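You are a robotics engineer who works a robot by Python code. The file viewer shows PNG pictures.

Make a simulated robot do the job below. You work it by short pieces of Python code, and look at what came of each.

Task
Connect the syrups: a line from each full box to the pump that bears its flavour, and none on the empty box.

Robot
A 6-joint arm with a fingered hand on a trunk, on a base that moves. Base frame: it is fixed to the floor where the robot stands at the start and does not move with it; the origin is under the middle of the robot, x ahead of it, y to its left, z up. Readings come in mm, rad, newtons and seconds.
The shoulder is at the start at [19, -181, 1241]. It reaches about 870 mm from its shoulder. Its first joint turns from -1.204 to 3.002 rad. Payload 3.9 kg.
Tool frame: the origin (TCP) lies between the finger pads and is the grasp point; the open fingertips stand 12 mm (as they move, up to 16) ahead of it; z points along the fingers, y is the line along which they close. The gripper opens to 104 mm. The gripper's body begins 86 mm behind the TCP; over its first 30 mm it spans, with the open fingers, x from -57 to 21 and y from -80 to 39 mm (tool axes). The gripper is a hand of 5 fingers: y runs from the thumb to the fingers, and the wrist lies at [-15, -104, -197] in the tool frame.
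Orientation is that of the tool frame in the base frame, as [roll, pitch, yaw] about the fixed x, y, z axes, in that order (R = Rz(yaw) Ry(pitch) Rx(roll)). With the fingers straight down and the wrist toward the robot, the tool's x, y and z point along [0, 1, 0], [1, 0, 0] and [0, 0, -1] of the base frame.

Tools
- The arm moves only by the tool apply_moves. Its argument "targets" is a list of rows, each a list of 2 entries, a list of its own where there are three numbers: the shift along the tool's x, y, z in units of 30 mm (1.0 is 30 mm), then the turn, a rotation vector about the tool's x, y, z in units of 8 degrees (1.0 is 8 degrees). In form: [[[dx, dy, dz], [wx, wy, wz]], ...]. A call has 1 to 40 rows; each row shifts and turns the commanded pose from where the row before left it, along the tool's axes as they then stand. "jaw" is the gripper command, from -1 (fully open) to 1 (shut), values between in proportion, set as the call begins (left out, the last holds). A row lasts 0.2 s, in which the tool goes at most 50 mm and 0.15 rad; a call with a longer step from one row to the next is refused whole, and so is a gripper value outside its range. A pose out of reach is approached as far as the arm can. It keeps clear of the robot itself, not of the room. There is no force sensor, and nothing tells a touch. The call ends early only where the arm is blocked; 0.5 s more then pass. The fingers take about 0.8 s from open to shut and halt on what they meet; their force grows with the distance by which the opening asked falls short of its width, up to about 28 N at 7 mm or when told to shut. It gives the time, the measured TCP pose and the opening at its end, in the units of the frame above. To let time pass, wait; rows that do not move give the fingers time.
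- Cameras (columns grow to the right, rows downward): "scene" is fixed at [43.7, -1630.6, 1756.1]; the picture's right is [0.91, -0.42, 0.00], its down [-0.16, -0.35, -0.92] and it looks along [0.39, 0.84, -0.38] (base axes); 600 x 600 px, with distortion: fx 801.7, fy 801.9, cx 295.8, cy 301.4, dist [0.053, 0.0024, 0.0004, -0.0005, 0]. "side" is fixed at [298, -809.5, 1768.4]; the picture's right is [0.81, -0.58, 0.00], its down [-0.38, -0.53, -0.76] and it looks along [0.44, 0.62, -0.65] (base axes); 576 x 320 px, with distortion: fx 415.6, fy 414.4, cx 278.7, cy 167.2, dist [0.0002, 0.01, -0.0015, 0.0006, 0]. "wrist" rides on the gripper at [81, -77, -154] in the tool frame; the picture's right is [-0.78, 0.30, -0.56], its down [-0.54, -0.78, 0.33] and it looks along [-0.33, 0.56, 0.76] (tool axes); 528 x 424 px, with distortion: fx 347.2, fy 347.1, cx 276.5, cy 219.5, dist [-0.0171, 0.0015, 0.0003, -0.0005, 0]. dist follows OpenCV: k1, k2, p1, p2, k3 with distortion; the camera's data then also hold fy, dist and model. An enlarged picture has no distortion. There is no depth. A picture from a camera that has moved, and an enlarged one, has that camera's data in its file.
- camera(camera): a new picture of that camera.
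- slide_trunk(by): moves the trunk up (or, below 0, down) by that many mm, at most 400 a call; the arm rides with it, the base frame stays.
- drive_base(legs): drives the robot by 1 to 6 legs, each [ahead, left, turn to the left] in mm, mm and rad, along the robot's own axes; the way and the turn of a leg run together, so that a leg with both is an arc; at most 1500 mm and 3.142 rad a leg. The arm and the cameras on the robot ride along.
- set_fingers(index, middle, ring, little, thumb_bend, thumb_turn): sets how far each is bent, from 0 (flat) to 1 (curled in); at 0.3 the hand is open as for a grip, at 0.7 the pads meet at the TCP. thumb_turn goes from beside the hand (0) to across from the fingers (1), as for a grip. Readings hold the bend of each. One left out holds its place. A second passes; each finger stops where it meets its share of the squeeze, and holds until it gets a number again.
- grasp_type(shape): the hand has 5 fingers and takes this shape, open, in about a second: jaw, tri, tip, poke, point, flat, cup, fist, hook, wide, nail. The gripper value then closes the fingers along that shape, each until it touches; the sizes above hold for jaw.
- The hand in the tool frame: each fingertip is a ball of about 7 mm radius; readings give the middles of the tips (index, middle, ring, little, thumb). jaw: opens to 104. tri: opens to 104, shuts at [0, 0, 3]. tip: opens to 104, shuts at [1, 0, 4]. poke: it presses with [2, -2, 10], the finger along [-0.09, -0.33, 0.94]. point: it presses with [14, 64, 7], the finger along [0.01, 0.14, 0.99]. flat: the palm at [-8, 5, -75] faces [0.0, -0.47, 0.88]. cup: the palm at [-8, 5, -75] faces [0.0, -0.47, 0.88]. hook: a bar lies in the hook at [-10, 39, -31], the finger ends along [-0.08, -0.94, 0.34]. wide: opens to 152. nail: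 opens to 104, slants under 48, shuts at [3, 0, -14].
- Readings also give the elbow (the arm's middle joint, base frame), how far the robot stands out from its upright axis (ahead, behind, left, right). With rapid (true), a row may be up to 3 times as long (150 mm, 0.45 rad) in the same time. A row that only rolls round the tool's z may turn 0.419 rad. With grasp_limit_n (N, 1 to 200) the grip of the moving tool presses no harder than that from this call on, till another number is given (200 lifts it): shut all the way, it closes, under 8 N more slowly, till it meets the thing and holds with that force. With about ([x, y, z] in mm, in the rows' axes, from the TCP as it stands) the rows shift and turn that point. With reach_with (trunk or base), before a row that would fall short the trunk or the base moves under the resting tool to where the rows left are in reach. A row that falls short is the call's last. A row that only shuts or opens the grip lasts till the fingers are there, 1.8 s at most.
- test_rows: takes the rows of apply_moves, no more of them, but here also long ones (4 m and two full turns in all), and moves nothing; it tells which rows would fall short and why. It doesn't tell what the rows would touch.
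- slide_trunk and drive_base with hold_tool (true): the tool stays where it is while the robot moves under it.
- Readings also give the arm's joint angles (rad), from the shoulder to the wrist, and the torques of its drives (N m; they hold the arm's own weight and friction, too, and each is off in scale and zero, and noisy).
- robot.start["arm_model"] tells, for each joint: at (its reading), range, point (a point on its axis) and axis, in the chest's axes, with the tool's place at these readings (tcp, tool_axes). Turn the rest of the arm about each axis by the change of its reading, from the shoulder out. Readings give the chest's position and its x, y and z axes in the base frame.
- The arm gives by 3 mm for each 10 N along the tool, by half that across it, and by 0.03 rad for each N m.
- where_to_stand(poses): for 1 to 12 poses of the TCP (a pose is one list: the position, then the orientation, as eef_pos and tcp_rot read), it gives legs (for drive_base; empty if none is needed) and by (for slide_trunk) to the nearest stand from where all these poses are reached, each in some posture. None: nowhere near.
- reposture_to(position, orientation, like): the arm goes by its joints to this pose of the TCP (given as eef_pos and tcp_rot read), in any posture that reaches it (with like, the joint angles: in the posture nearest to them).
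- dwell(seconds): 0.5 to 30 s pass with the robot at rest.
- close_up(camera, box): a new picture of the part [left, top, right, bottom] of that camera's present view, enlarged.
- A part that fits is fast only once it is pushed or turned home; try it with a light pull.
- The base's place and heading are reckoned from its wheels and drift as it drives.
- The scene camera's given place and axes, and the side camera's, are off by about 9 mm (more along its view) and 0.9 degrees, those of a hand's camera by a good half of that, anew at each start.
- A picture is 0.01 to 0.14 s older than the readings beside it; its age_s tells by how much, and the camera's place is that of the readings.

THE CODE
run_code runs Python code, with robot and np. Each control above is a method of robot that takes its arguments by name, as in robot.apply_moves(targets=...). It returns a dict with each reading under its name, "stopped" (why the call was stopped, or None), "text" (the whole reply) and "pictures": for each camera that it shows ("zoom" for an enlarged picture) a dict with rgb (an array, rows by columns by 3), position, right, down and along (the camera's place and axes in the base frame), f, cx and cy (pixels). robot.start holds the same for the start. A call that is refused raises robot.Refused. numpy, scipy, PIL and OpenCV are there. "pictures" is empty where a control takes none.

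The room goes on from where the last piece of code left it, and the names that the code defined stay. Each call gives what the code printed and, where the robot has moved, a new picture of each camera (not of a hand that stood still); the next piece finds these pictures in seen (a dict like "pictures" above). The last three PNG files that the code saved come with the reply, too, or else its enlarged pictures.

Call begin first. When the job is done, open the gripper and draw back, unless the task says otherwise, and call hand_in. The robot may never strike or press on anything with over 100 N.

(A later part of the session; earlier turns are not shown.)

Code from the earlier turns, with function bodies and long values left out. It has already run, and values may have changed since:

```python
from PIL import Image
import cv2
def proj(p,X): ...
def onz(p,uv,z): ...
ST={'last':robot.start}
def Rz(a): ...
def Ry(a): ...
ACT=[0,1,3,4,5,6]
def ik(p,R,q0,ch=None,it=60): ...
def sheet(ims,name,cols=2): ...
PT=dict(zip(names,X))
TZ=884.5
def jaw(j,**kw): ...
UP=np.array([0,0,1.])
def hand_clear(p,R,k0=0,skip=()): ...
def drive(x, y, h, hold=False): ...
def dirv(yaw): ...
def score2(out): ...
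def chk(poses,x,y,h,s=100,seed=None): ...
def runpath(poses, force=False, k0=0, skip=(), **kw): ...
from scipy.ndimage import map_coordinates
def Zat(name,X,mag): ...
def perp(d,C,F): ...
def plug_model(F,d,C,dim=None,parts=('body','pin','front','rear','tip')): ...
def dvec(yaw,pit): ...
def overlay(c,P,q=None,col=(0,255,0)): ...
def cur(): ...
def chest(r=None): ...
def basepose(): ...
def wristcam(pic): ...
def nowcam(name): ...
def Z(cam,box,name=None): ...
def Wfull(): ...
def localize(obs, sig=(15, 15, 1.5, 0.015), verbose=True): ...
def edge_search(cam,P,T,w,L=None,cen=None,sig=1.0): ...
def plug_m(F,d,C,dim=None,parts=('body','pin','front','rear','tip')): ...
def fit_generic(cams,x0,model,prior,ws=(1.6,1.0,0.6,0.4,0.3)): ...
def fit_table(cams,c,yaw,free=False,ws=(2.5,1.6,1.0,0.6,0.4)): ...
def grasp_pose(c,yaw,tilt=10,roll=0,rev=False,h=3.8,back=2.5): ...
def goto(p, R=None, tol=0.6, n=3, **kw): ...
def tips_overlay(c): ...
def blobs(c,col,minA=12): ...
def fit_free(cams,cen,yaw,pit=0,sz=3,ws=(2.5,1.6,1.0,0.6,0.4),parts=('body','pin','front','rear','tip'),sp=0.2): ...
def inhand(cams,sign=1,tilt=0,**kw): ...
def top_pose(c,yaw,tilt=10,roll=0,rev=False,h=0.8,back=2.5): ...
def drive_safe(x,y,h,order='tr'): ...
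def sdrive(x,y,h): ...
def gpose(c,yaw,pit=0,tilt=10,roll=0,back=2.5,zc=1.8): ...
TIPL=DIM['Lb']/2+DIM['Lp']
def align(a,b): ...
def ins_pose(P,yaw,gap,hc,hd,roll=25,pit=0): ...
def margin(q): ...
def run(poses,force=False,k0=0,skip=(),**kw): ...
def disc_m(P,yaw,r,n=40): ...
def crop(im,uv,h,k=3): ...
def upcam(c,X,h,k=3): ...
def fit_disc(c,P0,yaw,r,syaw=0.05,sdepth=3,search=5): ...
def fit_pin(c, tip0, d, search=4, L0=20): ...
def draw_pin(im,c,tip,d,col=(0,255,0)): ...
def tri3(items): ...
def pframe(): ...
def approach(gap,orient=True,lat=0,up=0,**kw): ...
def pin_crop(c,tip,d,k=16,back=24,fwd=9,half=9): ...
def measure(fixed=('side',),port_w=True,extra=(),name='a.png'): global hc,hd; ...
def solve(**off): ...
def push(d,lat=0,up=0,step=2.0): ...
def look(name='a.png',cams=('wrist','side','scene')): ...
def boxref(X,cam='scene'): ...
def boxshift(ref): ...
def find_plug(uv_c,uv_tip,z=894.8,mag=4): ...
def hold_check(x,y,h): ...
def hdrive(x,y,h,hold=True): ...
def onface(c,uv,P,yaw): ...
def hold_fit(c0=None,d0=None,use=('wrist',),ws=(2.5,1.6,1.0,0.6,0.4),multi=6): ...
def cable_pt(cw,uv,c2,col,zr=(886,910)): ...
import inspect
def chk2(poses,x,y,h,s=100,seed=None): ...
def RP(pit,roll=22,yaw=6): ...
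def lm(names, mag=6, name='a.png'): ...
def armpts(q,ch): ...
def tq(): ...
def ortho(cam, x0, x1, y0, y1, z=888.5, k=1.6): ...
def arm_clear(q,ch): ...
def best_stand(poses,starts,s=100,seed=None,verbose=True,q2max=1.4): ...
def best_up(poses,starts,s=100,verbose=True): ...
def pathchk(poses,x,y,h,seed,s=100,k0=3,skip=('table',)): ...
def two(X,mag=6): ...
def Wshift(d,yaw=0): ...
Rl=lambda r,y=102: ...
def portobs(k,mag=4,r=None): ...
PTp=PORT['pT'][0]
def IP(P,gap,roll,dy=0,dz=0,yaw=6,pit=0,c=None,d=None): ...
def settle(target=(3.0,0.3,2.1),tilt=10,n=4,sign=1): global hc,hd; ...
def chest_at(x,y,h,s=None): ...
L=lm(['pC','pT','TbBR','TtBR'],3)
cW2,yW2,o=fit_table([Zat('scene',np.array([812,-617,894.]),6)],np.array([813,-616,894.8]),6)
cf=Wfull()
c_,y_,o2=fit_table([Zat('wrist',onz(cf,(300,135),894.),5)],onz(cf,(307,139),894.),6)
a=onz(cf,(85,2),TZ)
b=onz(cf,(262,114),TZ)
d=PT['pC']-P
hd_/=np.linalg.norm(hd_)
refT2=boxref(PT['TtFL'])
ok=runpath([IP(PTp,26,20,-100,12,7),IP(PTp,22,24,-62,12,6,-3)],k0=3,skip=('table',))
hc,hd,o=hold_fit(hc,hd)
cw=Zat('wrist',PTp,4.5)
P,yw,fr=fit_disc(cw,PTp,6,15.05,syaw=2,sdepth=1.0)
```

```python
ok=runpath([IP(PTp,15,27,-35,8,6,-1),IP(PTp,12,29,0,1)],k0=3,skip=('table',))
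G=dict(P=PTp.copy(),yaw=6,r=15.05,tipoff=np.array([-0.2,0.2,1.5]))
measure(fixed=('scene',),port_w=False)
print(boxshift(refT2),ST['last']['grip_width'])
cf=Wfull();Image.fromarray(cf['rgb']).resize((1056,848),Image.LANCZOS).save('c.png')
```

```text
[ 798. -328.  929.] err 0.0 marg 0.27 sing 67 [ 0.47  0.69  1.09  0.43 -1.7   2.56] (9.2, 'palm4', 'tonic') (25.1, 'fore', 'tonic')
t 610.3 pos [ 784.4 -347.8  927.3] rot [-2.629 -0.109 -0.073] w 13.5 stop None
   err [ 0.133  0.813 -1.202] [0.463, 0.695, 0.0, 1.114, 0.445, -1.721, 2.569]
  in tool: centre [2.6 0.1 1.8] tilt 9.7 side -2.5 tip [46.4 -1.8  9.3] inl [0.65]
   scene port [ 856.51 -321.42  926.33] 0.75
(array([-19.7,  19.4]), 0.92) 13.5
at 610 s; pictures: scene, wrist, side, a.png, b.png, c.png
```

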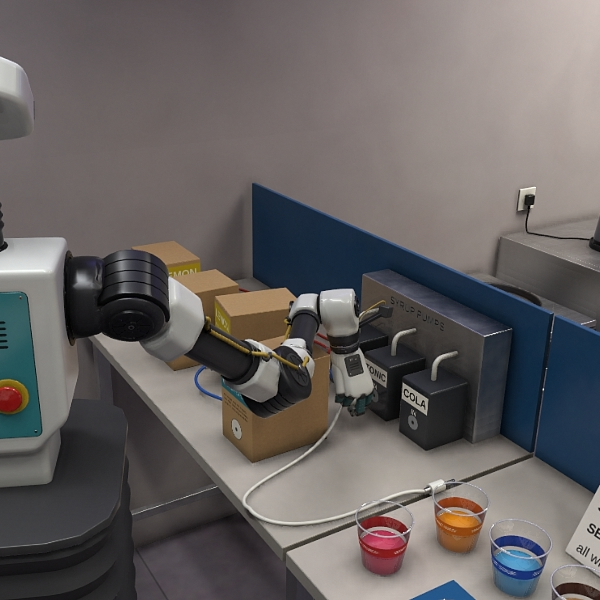

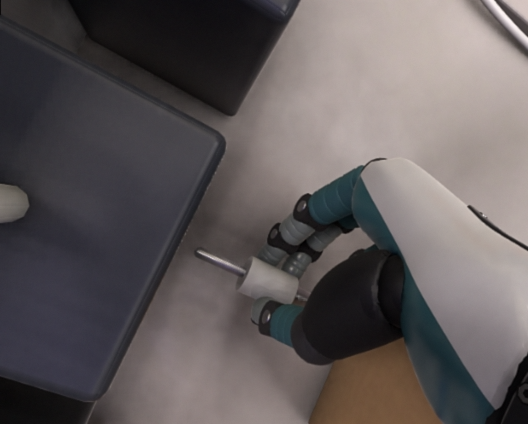

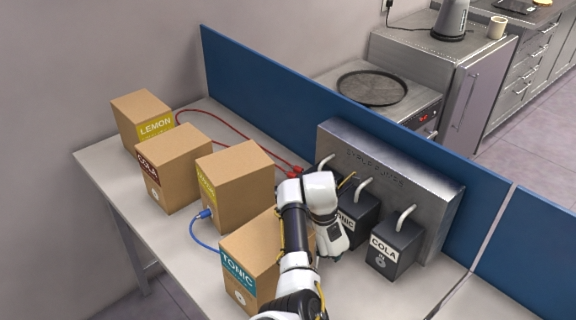

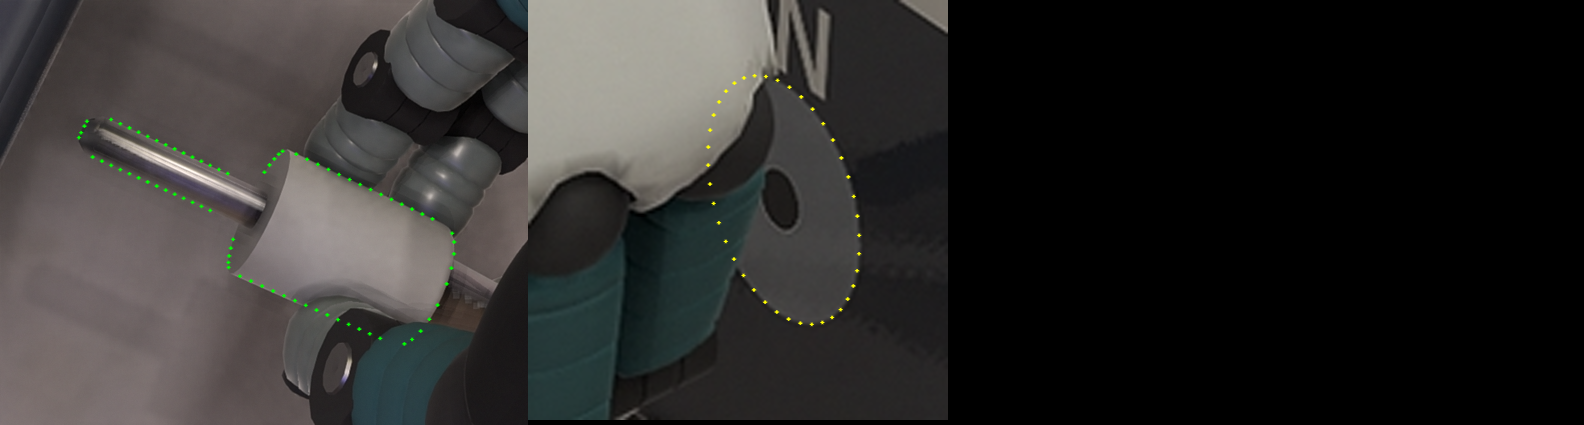

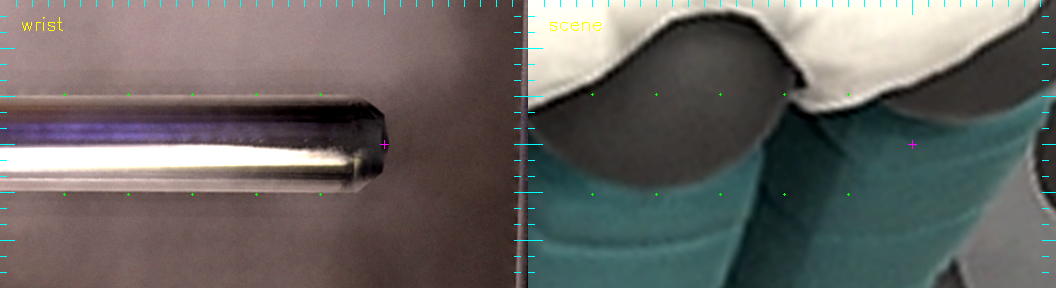

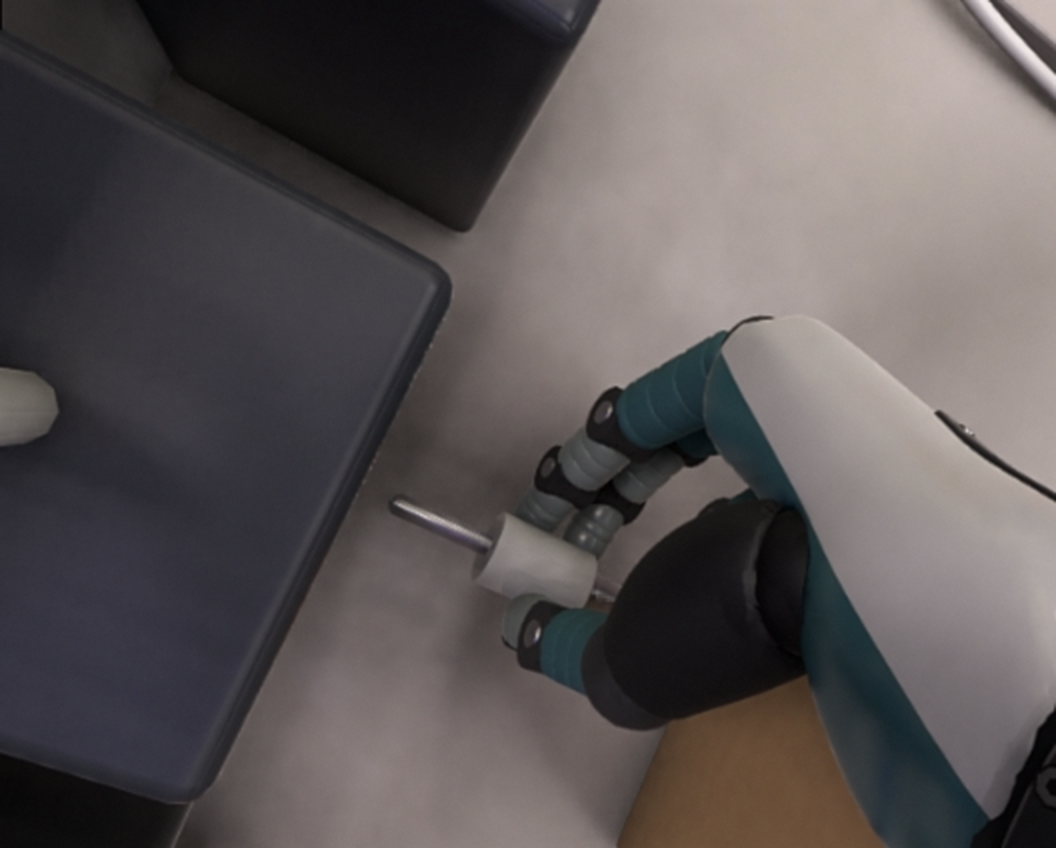

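```python
def edge_pts(c,A,B,n=14,w=4.0,nrm=None):
    # strongest edge across the segment A-B (world), returned on the segment's height
    g=cv2.GaussianBlur(c['rgb'].astype(np.float32),(0,0),0.8);out=[];t=(B-A)/np.linalg.norm(B-A);nn=np.cross(UP,t) if nrm is None else nrm;ss=np.arange(-w,w,0.05)
    for s in np.linspace(0,1,n):
        X=A+(B-A)*s+ss[:,None]*nn;prof=0
        for o in (-1,-0.5,0,0.5,1):
            u=proj(c,X+o*t);prof=prof+np.stack([map_coordinates(g[...,k],[u[:,1],u[:,0]],order=1) for k in range(3)],1)
        u=proj(c,X)
        if (u<2).any() or (u[:,0]>g.shape[1]-3).any() or (u[:,1]>g.shape[0]-3).any():continue
        d=np.linalg.norm(np.gradient(prof,axis=0),axis=1);out.append(X[d.argmax()])
    return np.array(out)
def pump_top(P,z=1009.5,w=4.0):
    F=np.array([dirv(6),dirv(96),UP]);O=np.array([P[0],P[1],z]);c=Wfull();res={};im=c['rgb'].copy()
    for k,(a,b) in dict(L=((8,45,0),(32,45,0)),R=((8,-45,0),(45,-45,0)),F=((0,-35,0),(0,35,0))).items():
        E=edge_pts(c,O+np.array(a)@F,O+np.array(b)@F,w=w);Q=(E-O)@F.T;res[k]=Q
        for u in proj(c,E):cv2.circle(im,(int(u[0]),int(u[1])),1,(0,255,0),-1)
    yl,yr=np.median(res['L'][:,1]),np.median(res['R'][:,1]);A=np.polyfit(res['F'][:,1],res['F'][:,0],1)
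    print('left %.2f right %.2f centre %.2f width %.2f front %.2f yaw %.2f'%(yl,yr,(yl+yr)/2,yl-yr,A[1],6-np.degrees(A[0])),'sd',res['L'][:,1].std().round(2),res['R'][:,1].std().round(2),'cam',((c['position']-O)@F.T).round(1))
    return (yl+yr)/2,A[1],yl-yr,im
yc,xf,wd,im=pump_top(PTp);Image.fromarray(im).resize((1056,848),Image.LANCZOS).save('a.png')
p,R=cur();print('tip-port',pframe()@(p+R@(hc+TIPL*hd)-PTp))
for yaw,pit in ((-6,0),(-10,0),(-6,4)):
    x=IP(PTp,8,29,0,0,yaw,pit);q2,e=ik(*x,np.array(ST['last']['joint angles']),chest());print(yaw,pit,hand_clear(*x,3),arm_clear(q2,chest()),q2[ACT].round(2),e)
```

```text
left 44.30 right -43.67 centre 0.31 width 87.97 front 0.41 yaw 6.26 sd 0.04 3.09 cam [  4.3 -18.9 107.6]
tip-port [-11.818   0.301  -0.685]
-6 0 (8.9, 'palm2', 'tonic') (20.6, 'el', 'tonic') [ 0.58  0.64  0.97  0.37 -1.71  2.72] 0.0397710565856242
-10 0 (8.1, 'palm2', 'tonic') (16.4, 'el', 'tonic') [ 0.61  0.63  0.92  0.35 -1.71  2.78] 0.0006888288751320111
-6 4 (2.7, 'palm4', 'tonic') (14.7, 'fore', 'tonic') [ 0.52  0.63  1.03  0.32 -1.68  2.76] 0.0001987306775305857
at 610 s; pictures: a.png
```

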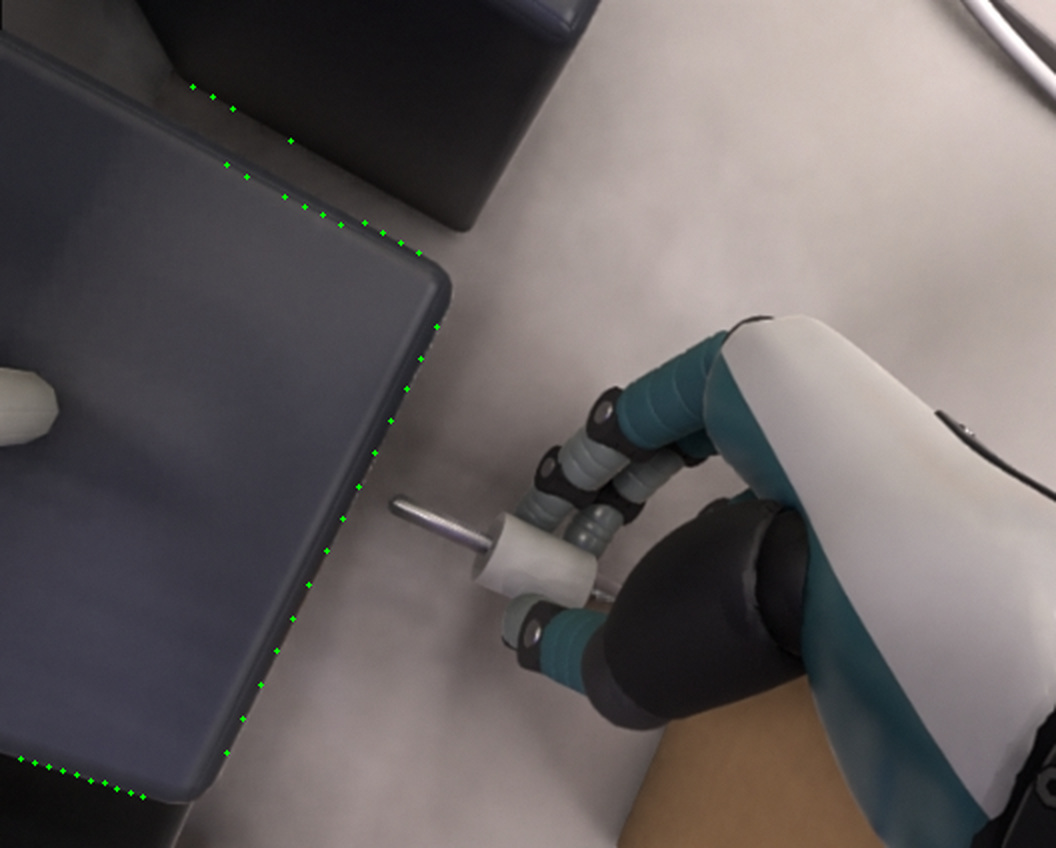

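```python
src=inspect.getsource(pump_top).replace("R=((8,-45,0),(45,-45,0))","R=((7,-45,0),(16,-45,0))");exec(src)
yc,xf,wd,im=pump_top(PTp,w=2.5)
p,R=cur();tip=p+R@(hc+TIPL*hd);R_ins=R.copy()
R2=Rz(-13)@R;p2=tip+3*dirv(6)-R2@(hc+TIPL*hd)
ok=runpath([(p2,R2)],k0=3,skip=('table',))
measure(fixed=('scene',),port_w=False)
yc,xf,wd,im=pump_top(PTp,w=2.5)
```

```text
left 44.30 right -43.70 centre 0.30 width 88.00 front 0.40 yaw 6.27 sd 0.03 0.02 cam [  4.3 -18.9 107.6]
[ 801. -316.  928.] err 0.0 marg 0.27 sing 60 [ 0.58  0.64  0.96  0.37 -1.71  2.74] (8.2, 'palm2', 'tonic') (20.4, 'el', 'tonic')
t 611.6 pos [ 789.1 -337.5  926.3] rot [-2.627 -0.105 -0.301] w 13.5 stop None
   err [ 1.127 -0.507 -1.   ] [0.567, 0.644, 0.0, 0.997, 0.382, -1.735, 2.756]
  in tool: centre [2.3 0.  1.7] tilt 9.6 side -4.1 tip [46.  -3.2  9.1] inl [0.7]
   scene port [ 856.55 -321.18  926.28] 0.95
Traceback (most recent call last):
  File "code230", line 7, in <module>
    yc,xf,wd,im=pump_top(PTp,w=2.5)
                ~~~~~~~~^^^^^^^^^^^
ValueError: operands could not be broadcast together with shapes (0,) (3,)
at 612 s; pictures: scene, wrist, side, a.png, b.png
```

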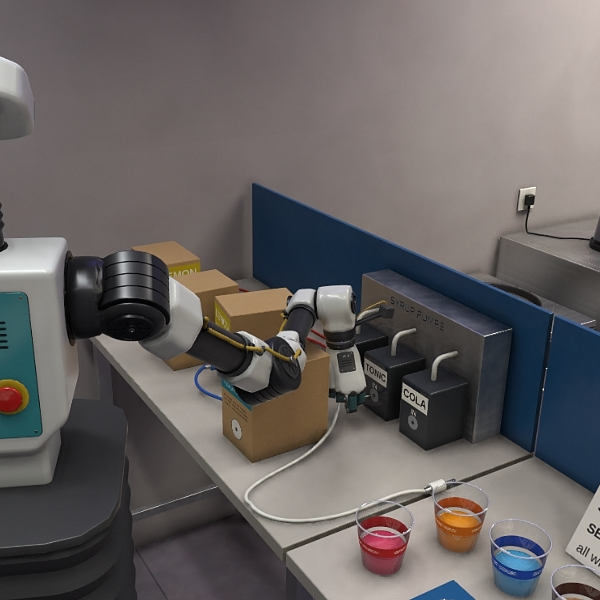

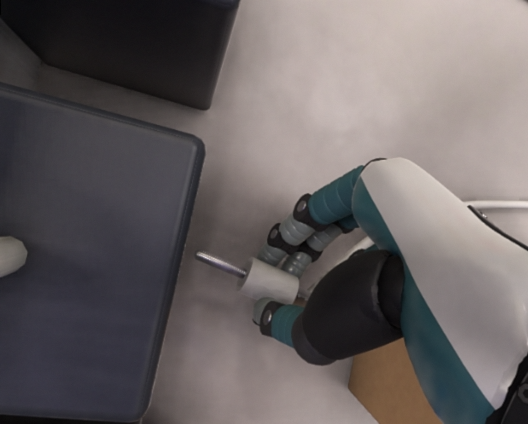

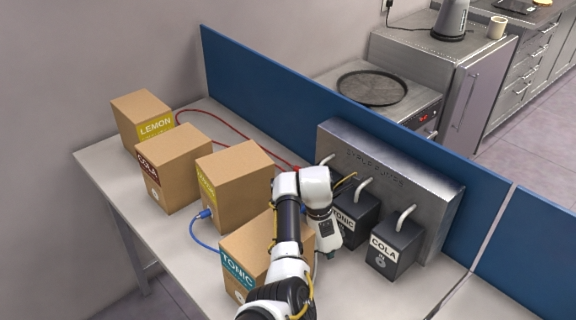

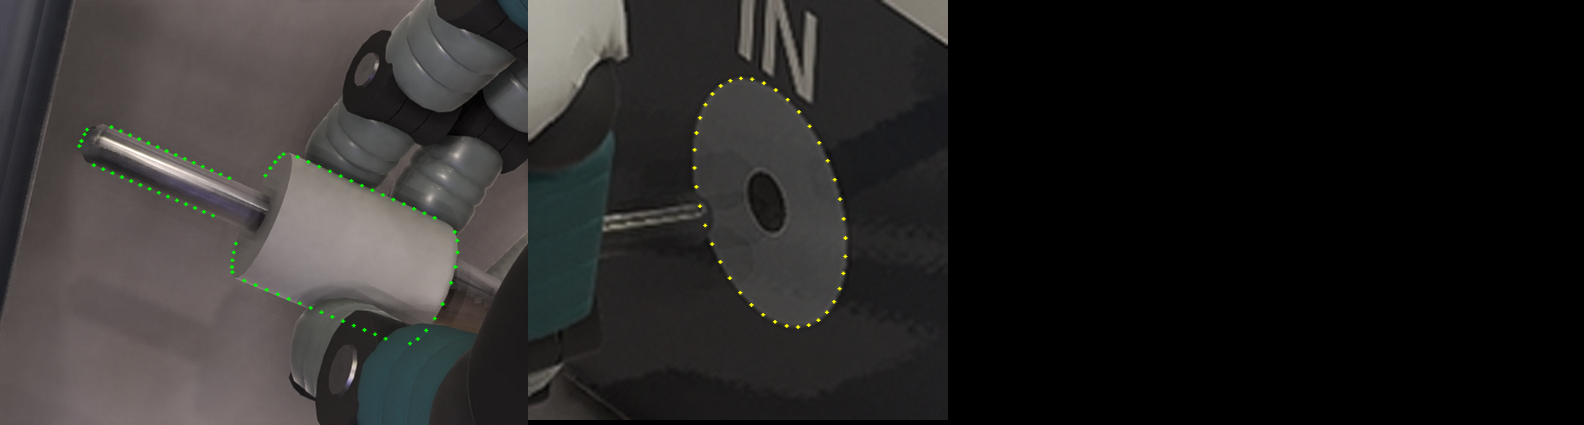

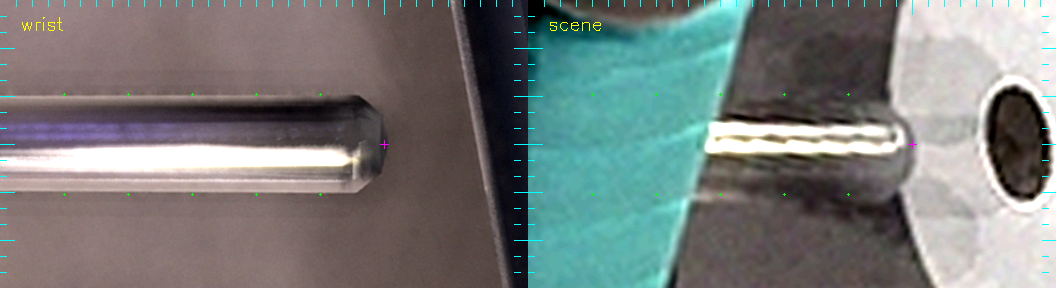

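```python
solve(scene=(0.1,0.7))
p,R=cur();G['tt']=hc+TIPL*hd+R.T@G['tipoff'];print(G['tt'])
R3=align(R_ins@hd,dirv(6))@R_ins
ok=runpath([(PTp-7*dirv(6)+0.3*dirv(96)-R3@G['tt'],R3)],k0=3,skip=('table',))
hc2,hd2,o=hold_fit(hc,hd)
yc,xf,wd,im=pump_top(PTp,w=2.5)
p,R=cur();print('tip-port',pframe()@(p+R@G['tt']-PTp),' by new fit',pframe()@(p+R@(hc2+TIPL*hd2)-PTp),np.degrees(np.arcsin(pframe()[1:]@R@hd2)))
sheet([o[0],im],'a.png',2)
```

```text
tip tri [ 848.69 -321.47  926.21] [0.07 0.07] off from wrist [ 0.  -0.1  0.8]
  >> tip-port (along,left,up) [-7.87  0.75 -0.27]  pin angle (left,up) deg [-12.2  -0.3]
[46.098 -3.493  8.348]
[ 803. -327.  927.] err 0.0 marg 0.30 sing 61 [ 0.5   0.69  1.04  0.42 -1.69  2.55] (11.2, 'palm2', 'tonic') (24.4, 'fore', 'tonic')
t 612.3 pos [ 787.8 -348.1  927.9] rot [-2.629 -0.115 -0.085] w 13.5 stop None
   err [-1.758 -0.342  1.588] [0.482, 0.689, 0.0, 1.089, 0.428, -1.716, 2.571]
  in tool: centre [2.3 0.  1.7] tilt 9.6 side -3.8 tip [46.  -2.9  9.1] inl [0.65]
left 44.32 right -43.50 centre 0.41 width 87.83 front -0.50 yaw 6.58 sd 0.06 0.02 cam [  6.3 -20.  108.6]
tip-port [-8.785  0.306  1.782]  by new fit [-8.764  0.187  0.847] [-0.001  0.063]
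at 612 s; pictures: scene, wrist, side, a.png
```

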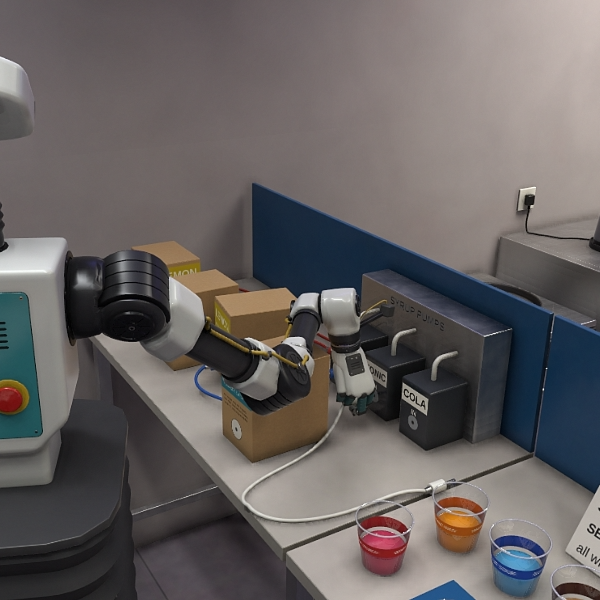

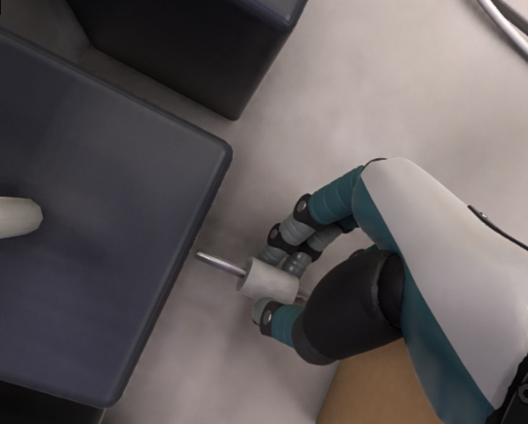

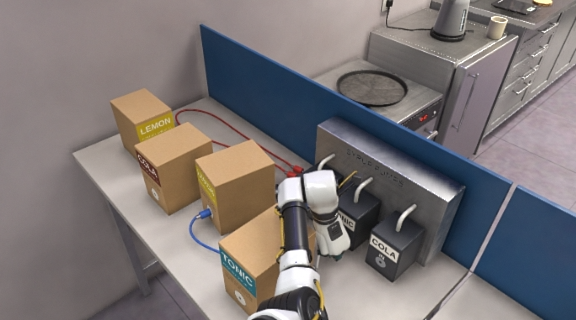

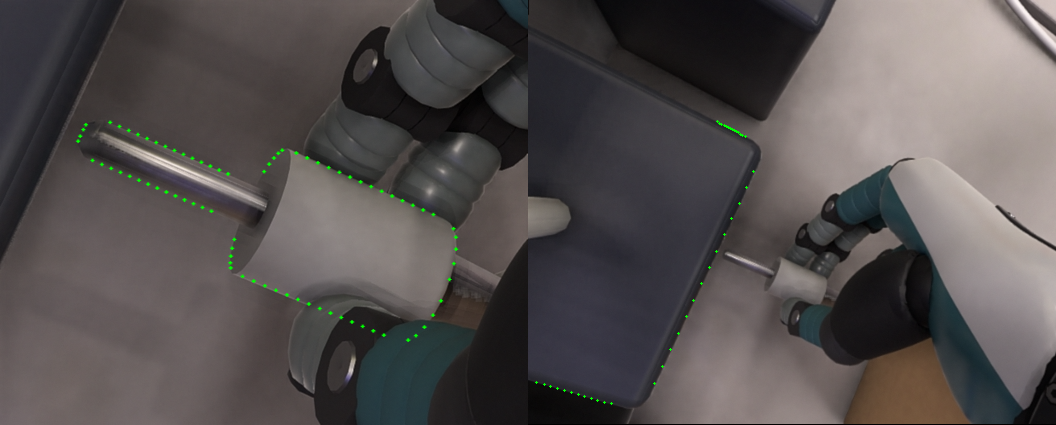

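```python
tau0=np.array(ST['last']['joint torques'])
push(5,0.1,-1.4)
yc,xf,wd,im=pump_top(PTp,w=2.5)
p,R=cur();c=Wfull();print('real cam height',(c['position'][2]-1009.5)*88/wd, 'tip below cam',(c['position']-(p+R@G['tt']))[2])
```

```text
push 5 moved [ 6.09 -0.34 -1.9 ] rot [-0.11  0.   -0.19] w 13.5 None dtau [ 0.2  -0.95  0.04  0.31 -0.14  0.02  0.07]
   nominal tip-port [-2.69 -0.18 -0.13]
left 42.90 right -44.85 centre -0.98 width 87.75 front -0.14 yaw 6.23 sd 0.04 0.02 cam [ 12.4 -20.1 106.7]
real cam height 106.97517295212917 tip below cam 189.8249673798398
at 613 s; pictures: scene, wrist, side
```

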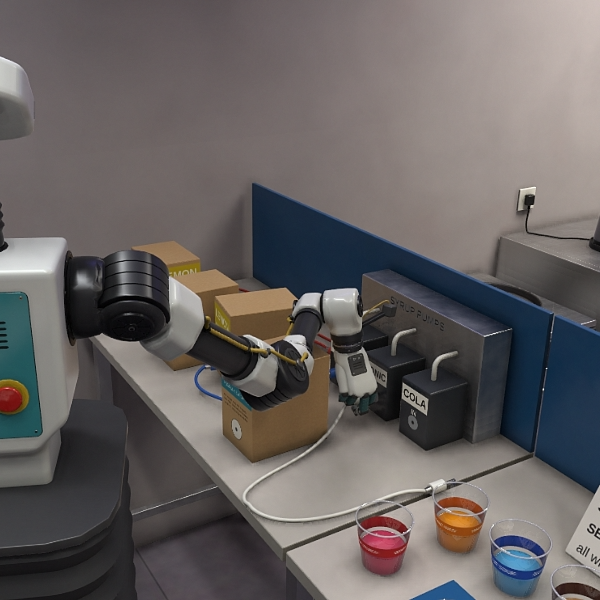

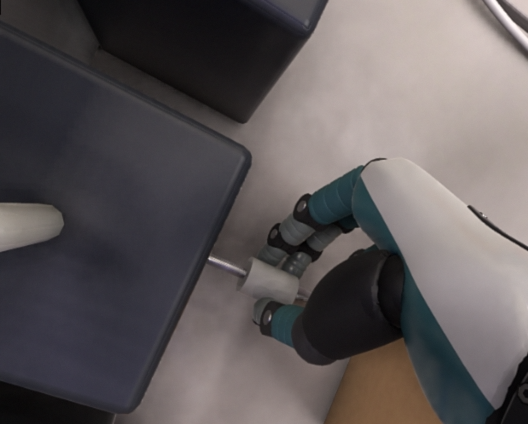

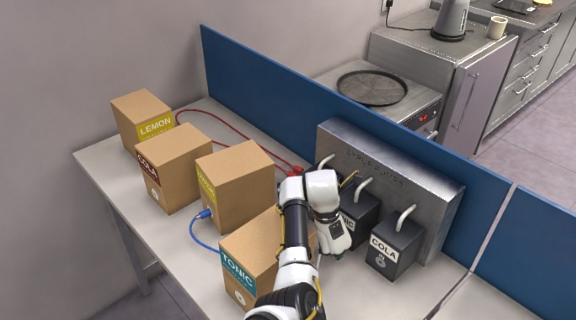

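```python
push(8,-0.7,0);tq()
look(cams=('wrist','scene'))
```

```text
push 8 moved [7.63 0.38 1.7 ] rot [-0.05  0.06 -0.06] w 13.1 None dtau [ 1.38  0.79  0.12 -0.46  0.03  0.04 -0.05]
   nominal tip-port [4.94 0.14 1.51]
   tau-tau0 [ 1.58 -0.16  0.16 -0.15 -0.11  0.06  0.02] [9.8, 12.0, 4.3] [-9.0, 14.1, 3.1] [-1.2, -17.1, 2.9]
at 615 s; pictures: scene, wrist, side, a.png
```

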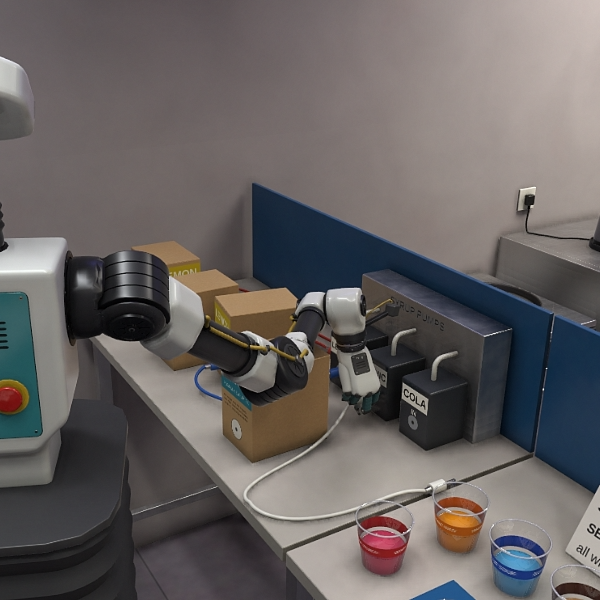

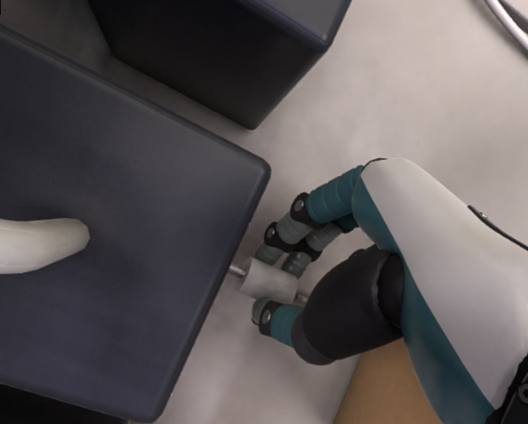

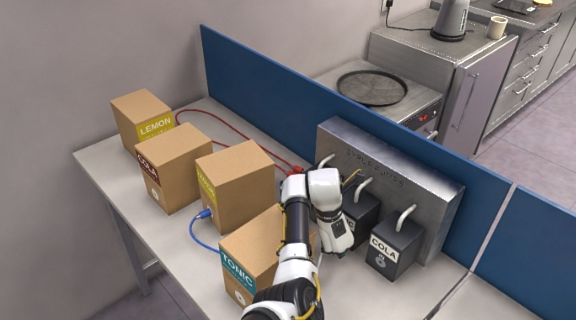

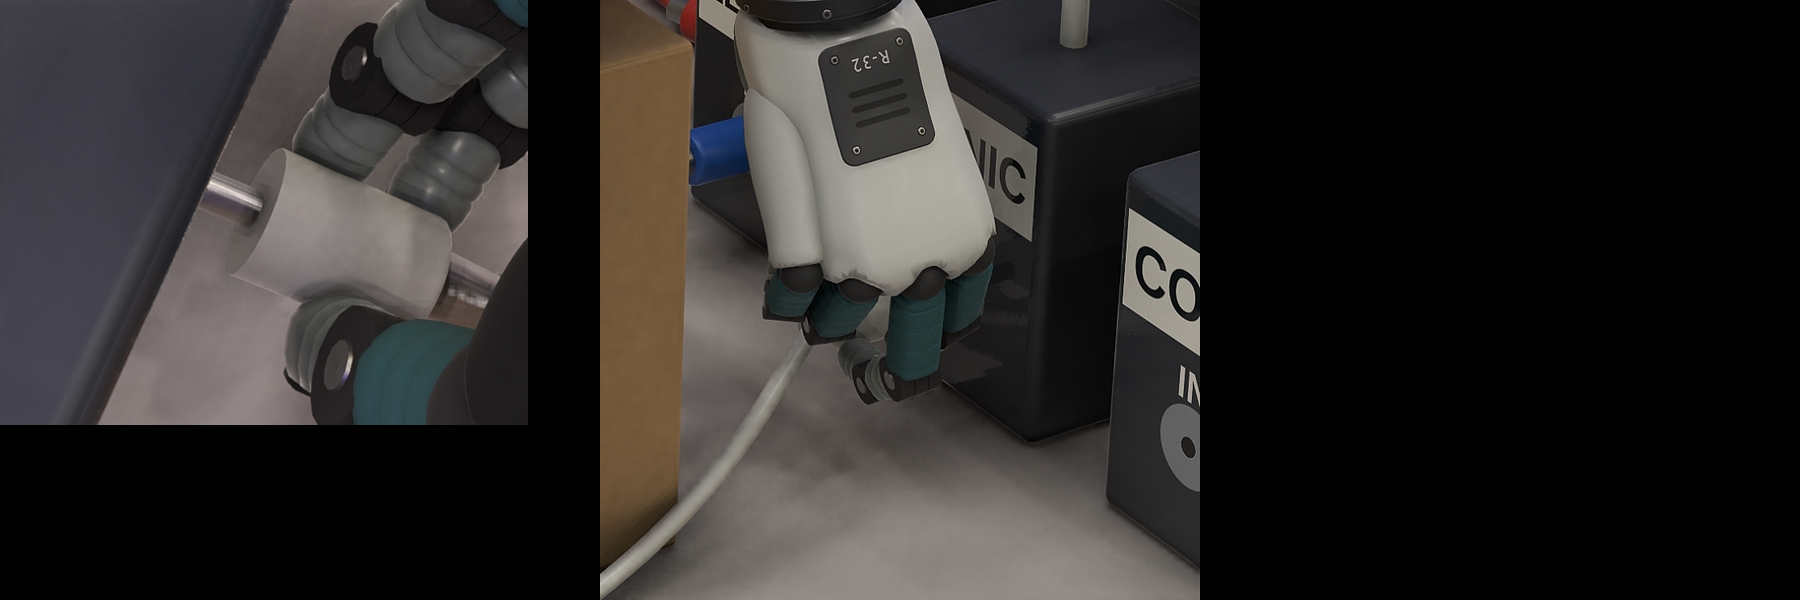

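```python
def nom(): p,R=cur();return pframe()@(p+R@G['tt']-G['P'])
push(8,-0.3,-0.8);tq()
if ST['last']['joint torques'][5]-tau0[5]<1.6 and ST['last']['grip_width']>10:
    push(6);tq()
    push(4);tq()
look(cams=('wrist','scene'))
```

```text
push 8 moved [ 5.79 -0.42 -2.  ] rot [0.   0.11 0.17] w 13.1 None dtau [ 0.75  1.28 -0.09  0.56 -0.72  0.94  0.1 ]
   nominal tip-port [10.72 -0.14 -0.58]
   tau-tau0 [ 2.33  1.12  0.07  0.41 -0.83  1.    0.12] [9.8, 12.0, 4.3] [-9.0, 14.1, 3.1] [-1.2, -17.1, 2.9]
push 6 moved [ 5.85 -1.02  0.  ] rot [0.23 0.05 0.08] w 13.5 None dtau [ 0.38  0.31 -0.14 -0.25 -0.18  0.17  0.12]
   nominal tip-port [16.58 -1.09 -0.6 ]
   tau-tau0 [ 2.71  1.43 -0.07  0.16 -1.01  1.17  0.24] [9.8, 12.0, 4.3] [-9.0, 14.1, 3.1] [-1.2, -17.1, 2.9]
push 4 moved [1.93 0.49 0.7 ] rot [-0.23  0.07 -0.03] w 13.9 None dtau [ 0.04  1.23  0.12  0.21 -0.47  0.36  0.12]
   nominal tip-port [18.51 -0.62  0.03]
   tau-tau0 [ 2.75  2.66  0.05  0.37 -1.48  1.53  0.36] [9.3, 11.7, 3.6] [-9.0, 14.1, 3.1] [-1.2, -17.1, 2.9]
at 618 s; pictures: scene, wrist, side, a.png
```

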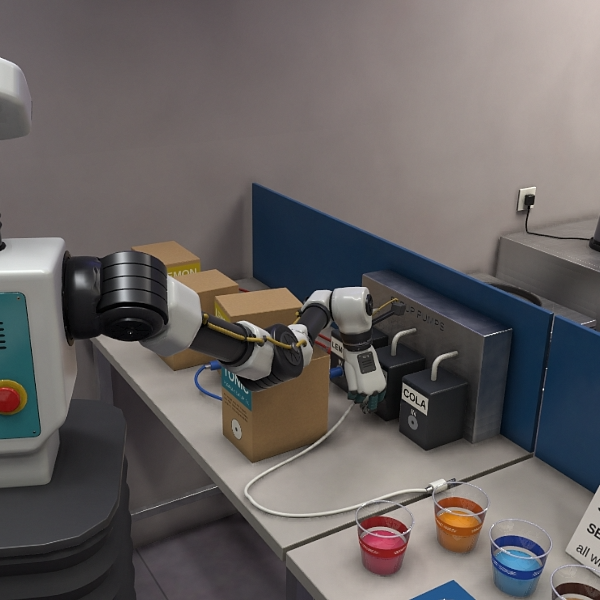

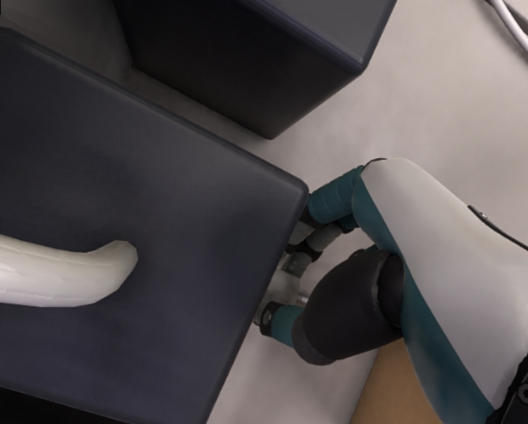

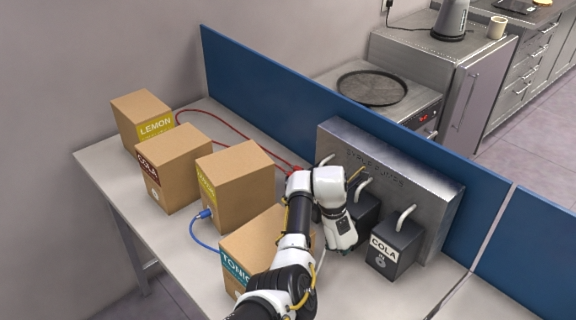

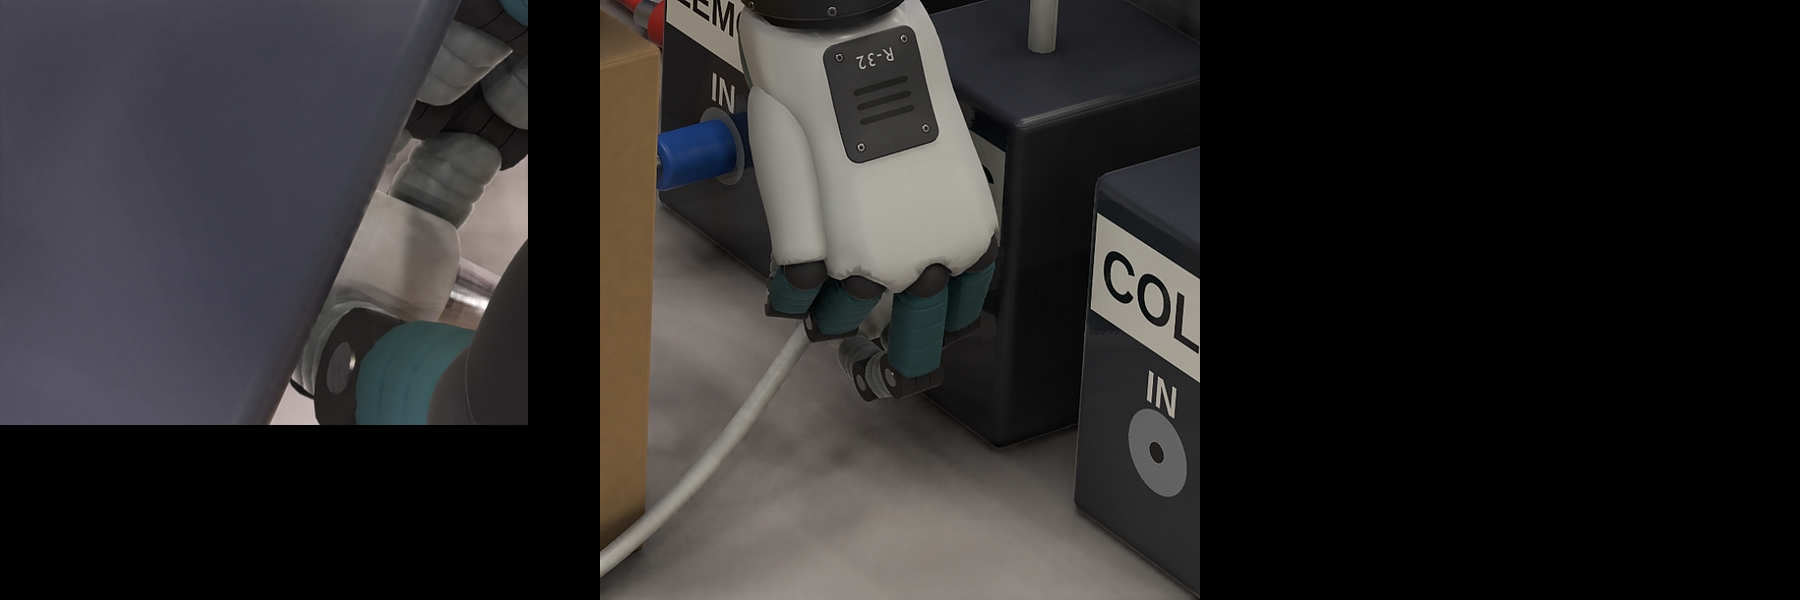

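```python
def Fz():
    t=np.array(ST['last']['joint torques'])-tau0;return float(np.hypot(t[4],t[5])/0.22)
for d in (4,4,4,3):
    push(d);print('    F %.1f'%Fz(),[ST['last']['fingertips'][i] for i in (0,1,4)])
    if ST['last']['grip_width']<9 or Fz()>18 or nom()[0]>31.5:break
look(cams=('wrist','scene'))
```

```text
push 4 moved [2.53 0.46 0.4 ] rot [ 0.01  0.4  -0.  ] w 13.9 None dtau [ 1.42  2.22 -0.05  0.55 -0.66  1.15  0.16]
   nominal tip-port [21.03 -0.16  0.1 ]
    F 15.6 [[9.3, 11.7, 3.6], [-9.0, 14.1, 3.1], [-2.0, -16.9, 2.5]]
push 4 moved [ 6.61 -0.06 -0.1 ] rot [-0.07 -0.28  0.17] w 13.9 None dtau [-0.43 -2.57 -0.09 -0.16  0.63 -0.92 -0.18]
   nominal tip-port [27.64 -0.09  0.23]
    F 10.5 [[9.3, 11.7, 3.6], [-9.0, 14.1, 3.1], [-1.4, -16.3, 2.7]]
push 4 moved [ 2.86 -0.76  0.  ] rot [ 0.    0.11 -0.  ] w 13.9 None dtau [ 0.05  1.28  0.07  0.54 -0.37  0.69  0.18]
   nominal tip-port [30.5  -0.85  0.14]
    F 14.0 [[9.3, 11.7, 3.6], [-8.7, 13.1, 3.1], [-1.4, -16.3, 2.7]]
push 3 moved [2.14 0.68 0.1 ] rot [ 0.06  0.11 -0.17] w 13.6 None dtau [ 0.21  0.46 -0.01  0.71  0.1   0.28 -0.04]
   nominal tip-port [32.64 -0.3   0.15]
    F 14.8 [[7.9, 11.6, 4.4], [-8.7, 13.1, 3.1], [-4.8, -17.7, 1.5]]
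at 622 s; pictures: scene, wrist, side, a.png
```

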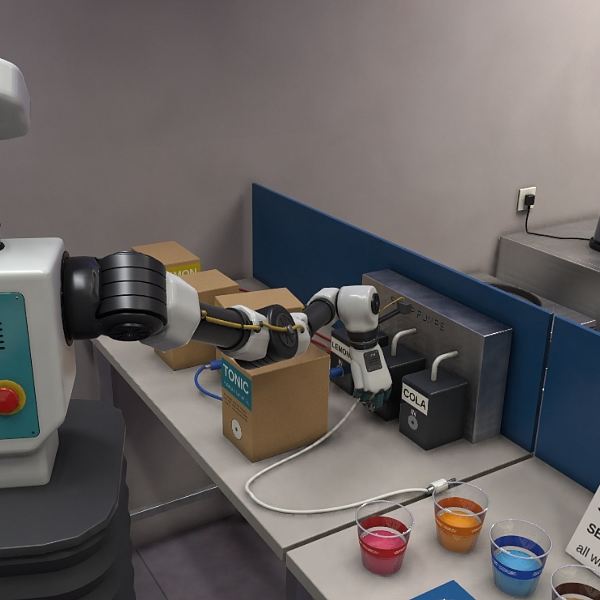

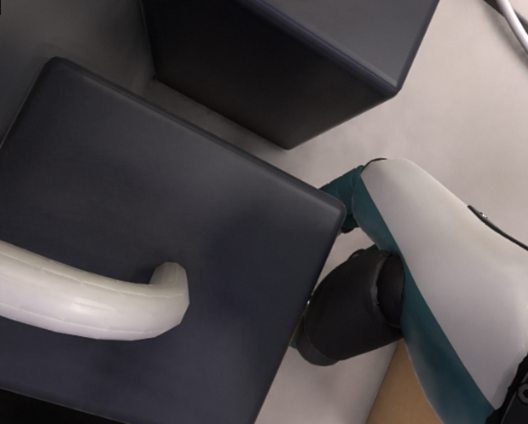

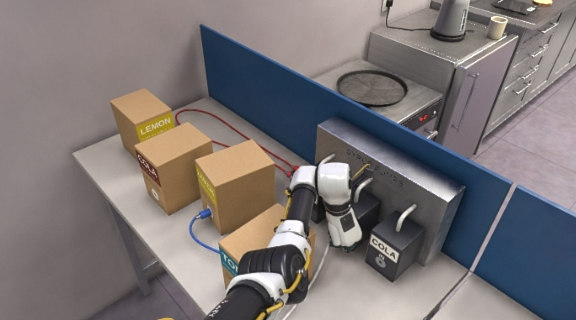

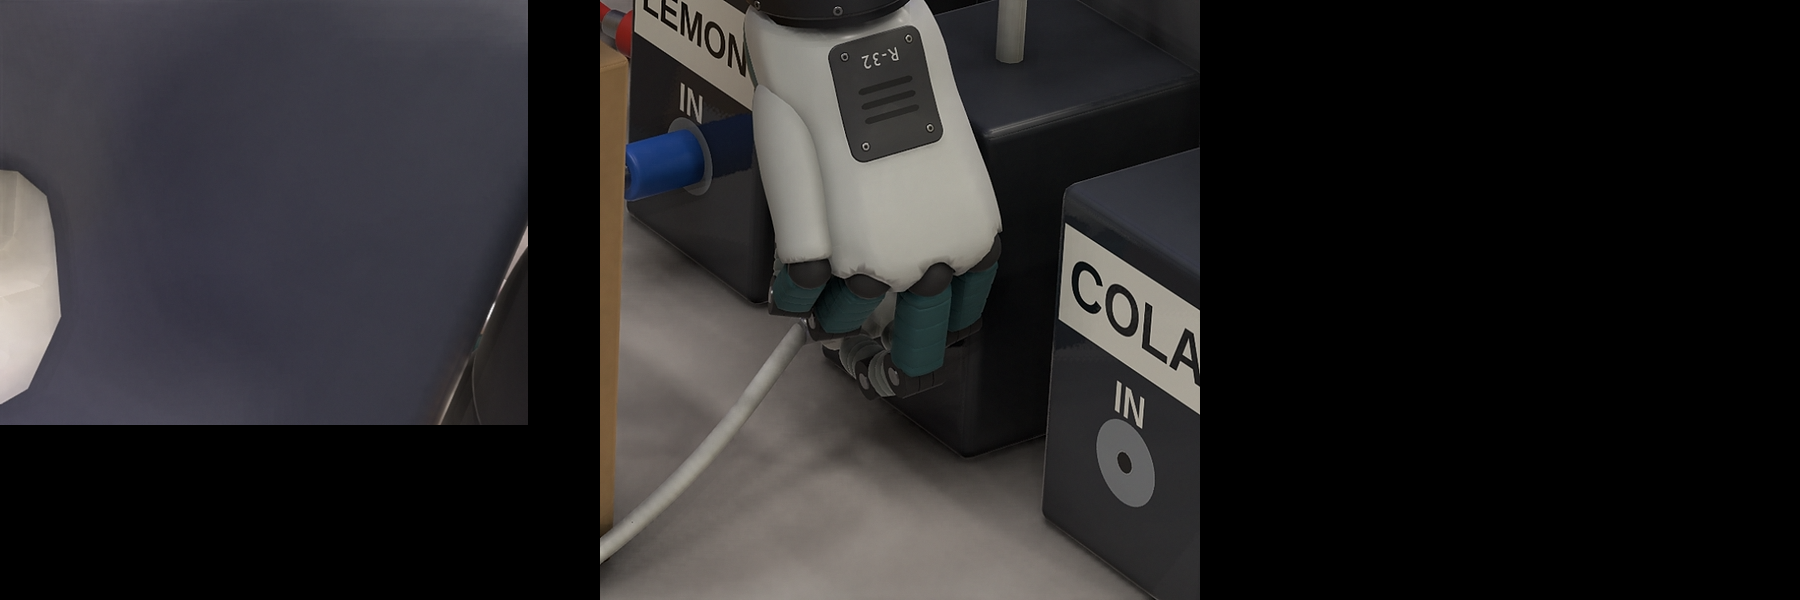

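```python
for k in range(7):
    if Fz()<3.0: break
    push(-2.2);print('    F %.1f'%Fz())
jaw(0.25)
p,R=cur()
ok=runpath([(p-6*dirv(6)+[0,0,6],R),(p-14*dirv(6)+[0,0,35],R),(p-26*dirv(6)+[0,0,60],Rz(6)@Ry(-4)@Rz(-6)@R)],k0=3,skip=('table','pT'))
sheet([Zat('wrist',PTp-15*dirv(6),4)['rgb'],Zat('scene',PTp,6)['rgb'],Zat('side',PTp,6)['rgb']],'a.png',3)
```

```text
push -2.2 moved [ 0.06 -0.8   0.2 ] rot [-0.01 -0.17 -0.  ] w 13.5 None dtau [-0.97 -1.84 -0.1  -0.61  0.49 -0.79 -0.07]
   nominal tip-port [32.7  -1.1   0.49]
    F 10.6
push -2.2 moved [-0.39  0.22 -0.8 ] rot [ 0.05 -0.23 -0.05] w 13.3 None dtau [-0.79 -1.34 -0.04 -0.35  0.45 -0.76 -0.12]
   nominal tip-port [32.31 -0.92 -0.12]
    F 6.6
push -2.2 moved [-1.07  0.56  1.2 ] rot [-0.   -0.11  0.17] w 13.2 None dtau [-0.5  -0.41  0.08 -0.57  0.35 -0.76 -0.04]
   nominal tip-port [31.24 -0.22  1.18]
    F 2.9
jaw 0.25 w 40.8 [0.55, 0.55, 0.95, 0.96, 0.54, 1.0] [[8.0, 27.3, 3.2], [-8.4, 27.5, 3.7], [-24.7, -7.4, -54.8], [-36.7, -9.1, -62.4], [0.2, -28.3, 2.4]]
[ 816. -326.  988.] err 0.0 marg 0.21 sing 63 [ 0.51  0.75  1.19  0.43 -1.79  2.59] (23.1, 'palm4', 'tonic') (51.2, 'el', 'tonic')
t 628.0 pos [ 800.7 -350.7  987.1] rot [-2.615 -0.185 -0.094] w 40.9 stop None
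   err [-1.885 -3.162  0.   ] [0.473, 0.757, 0.0, 1.239, 0.449, -1.81, 2.62]
at 628 s; pictures: scene, wrist, side, a.png
```

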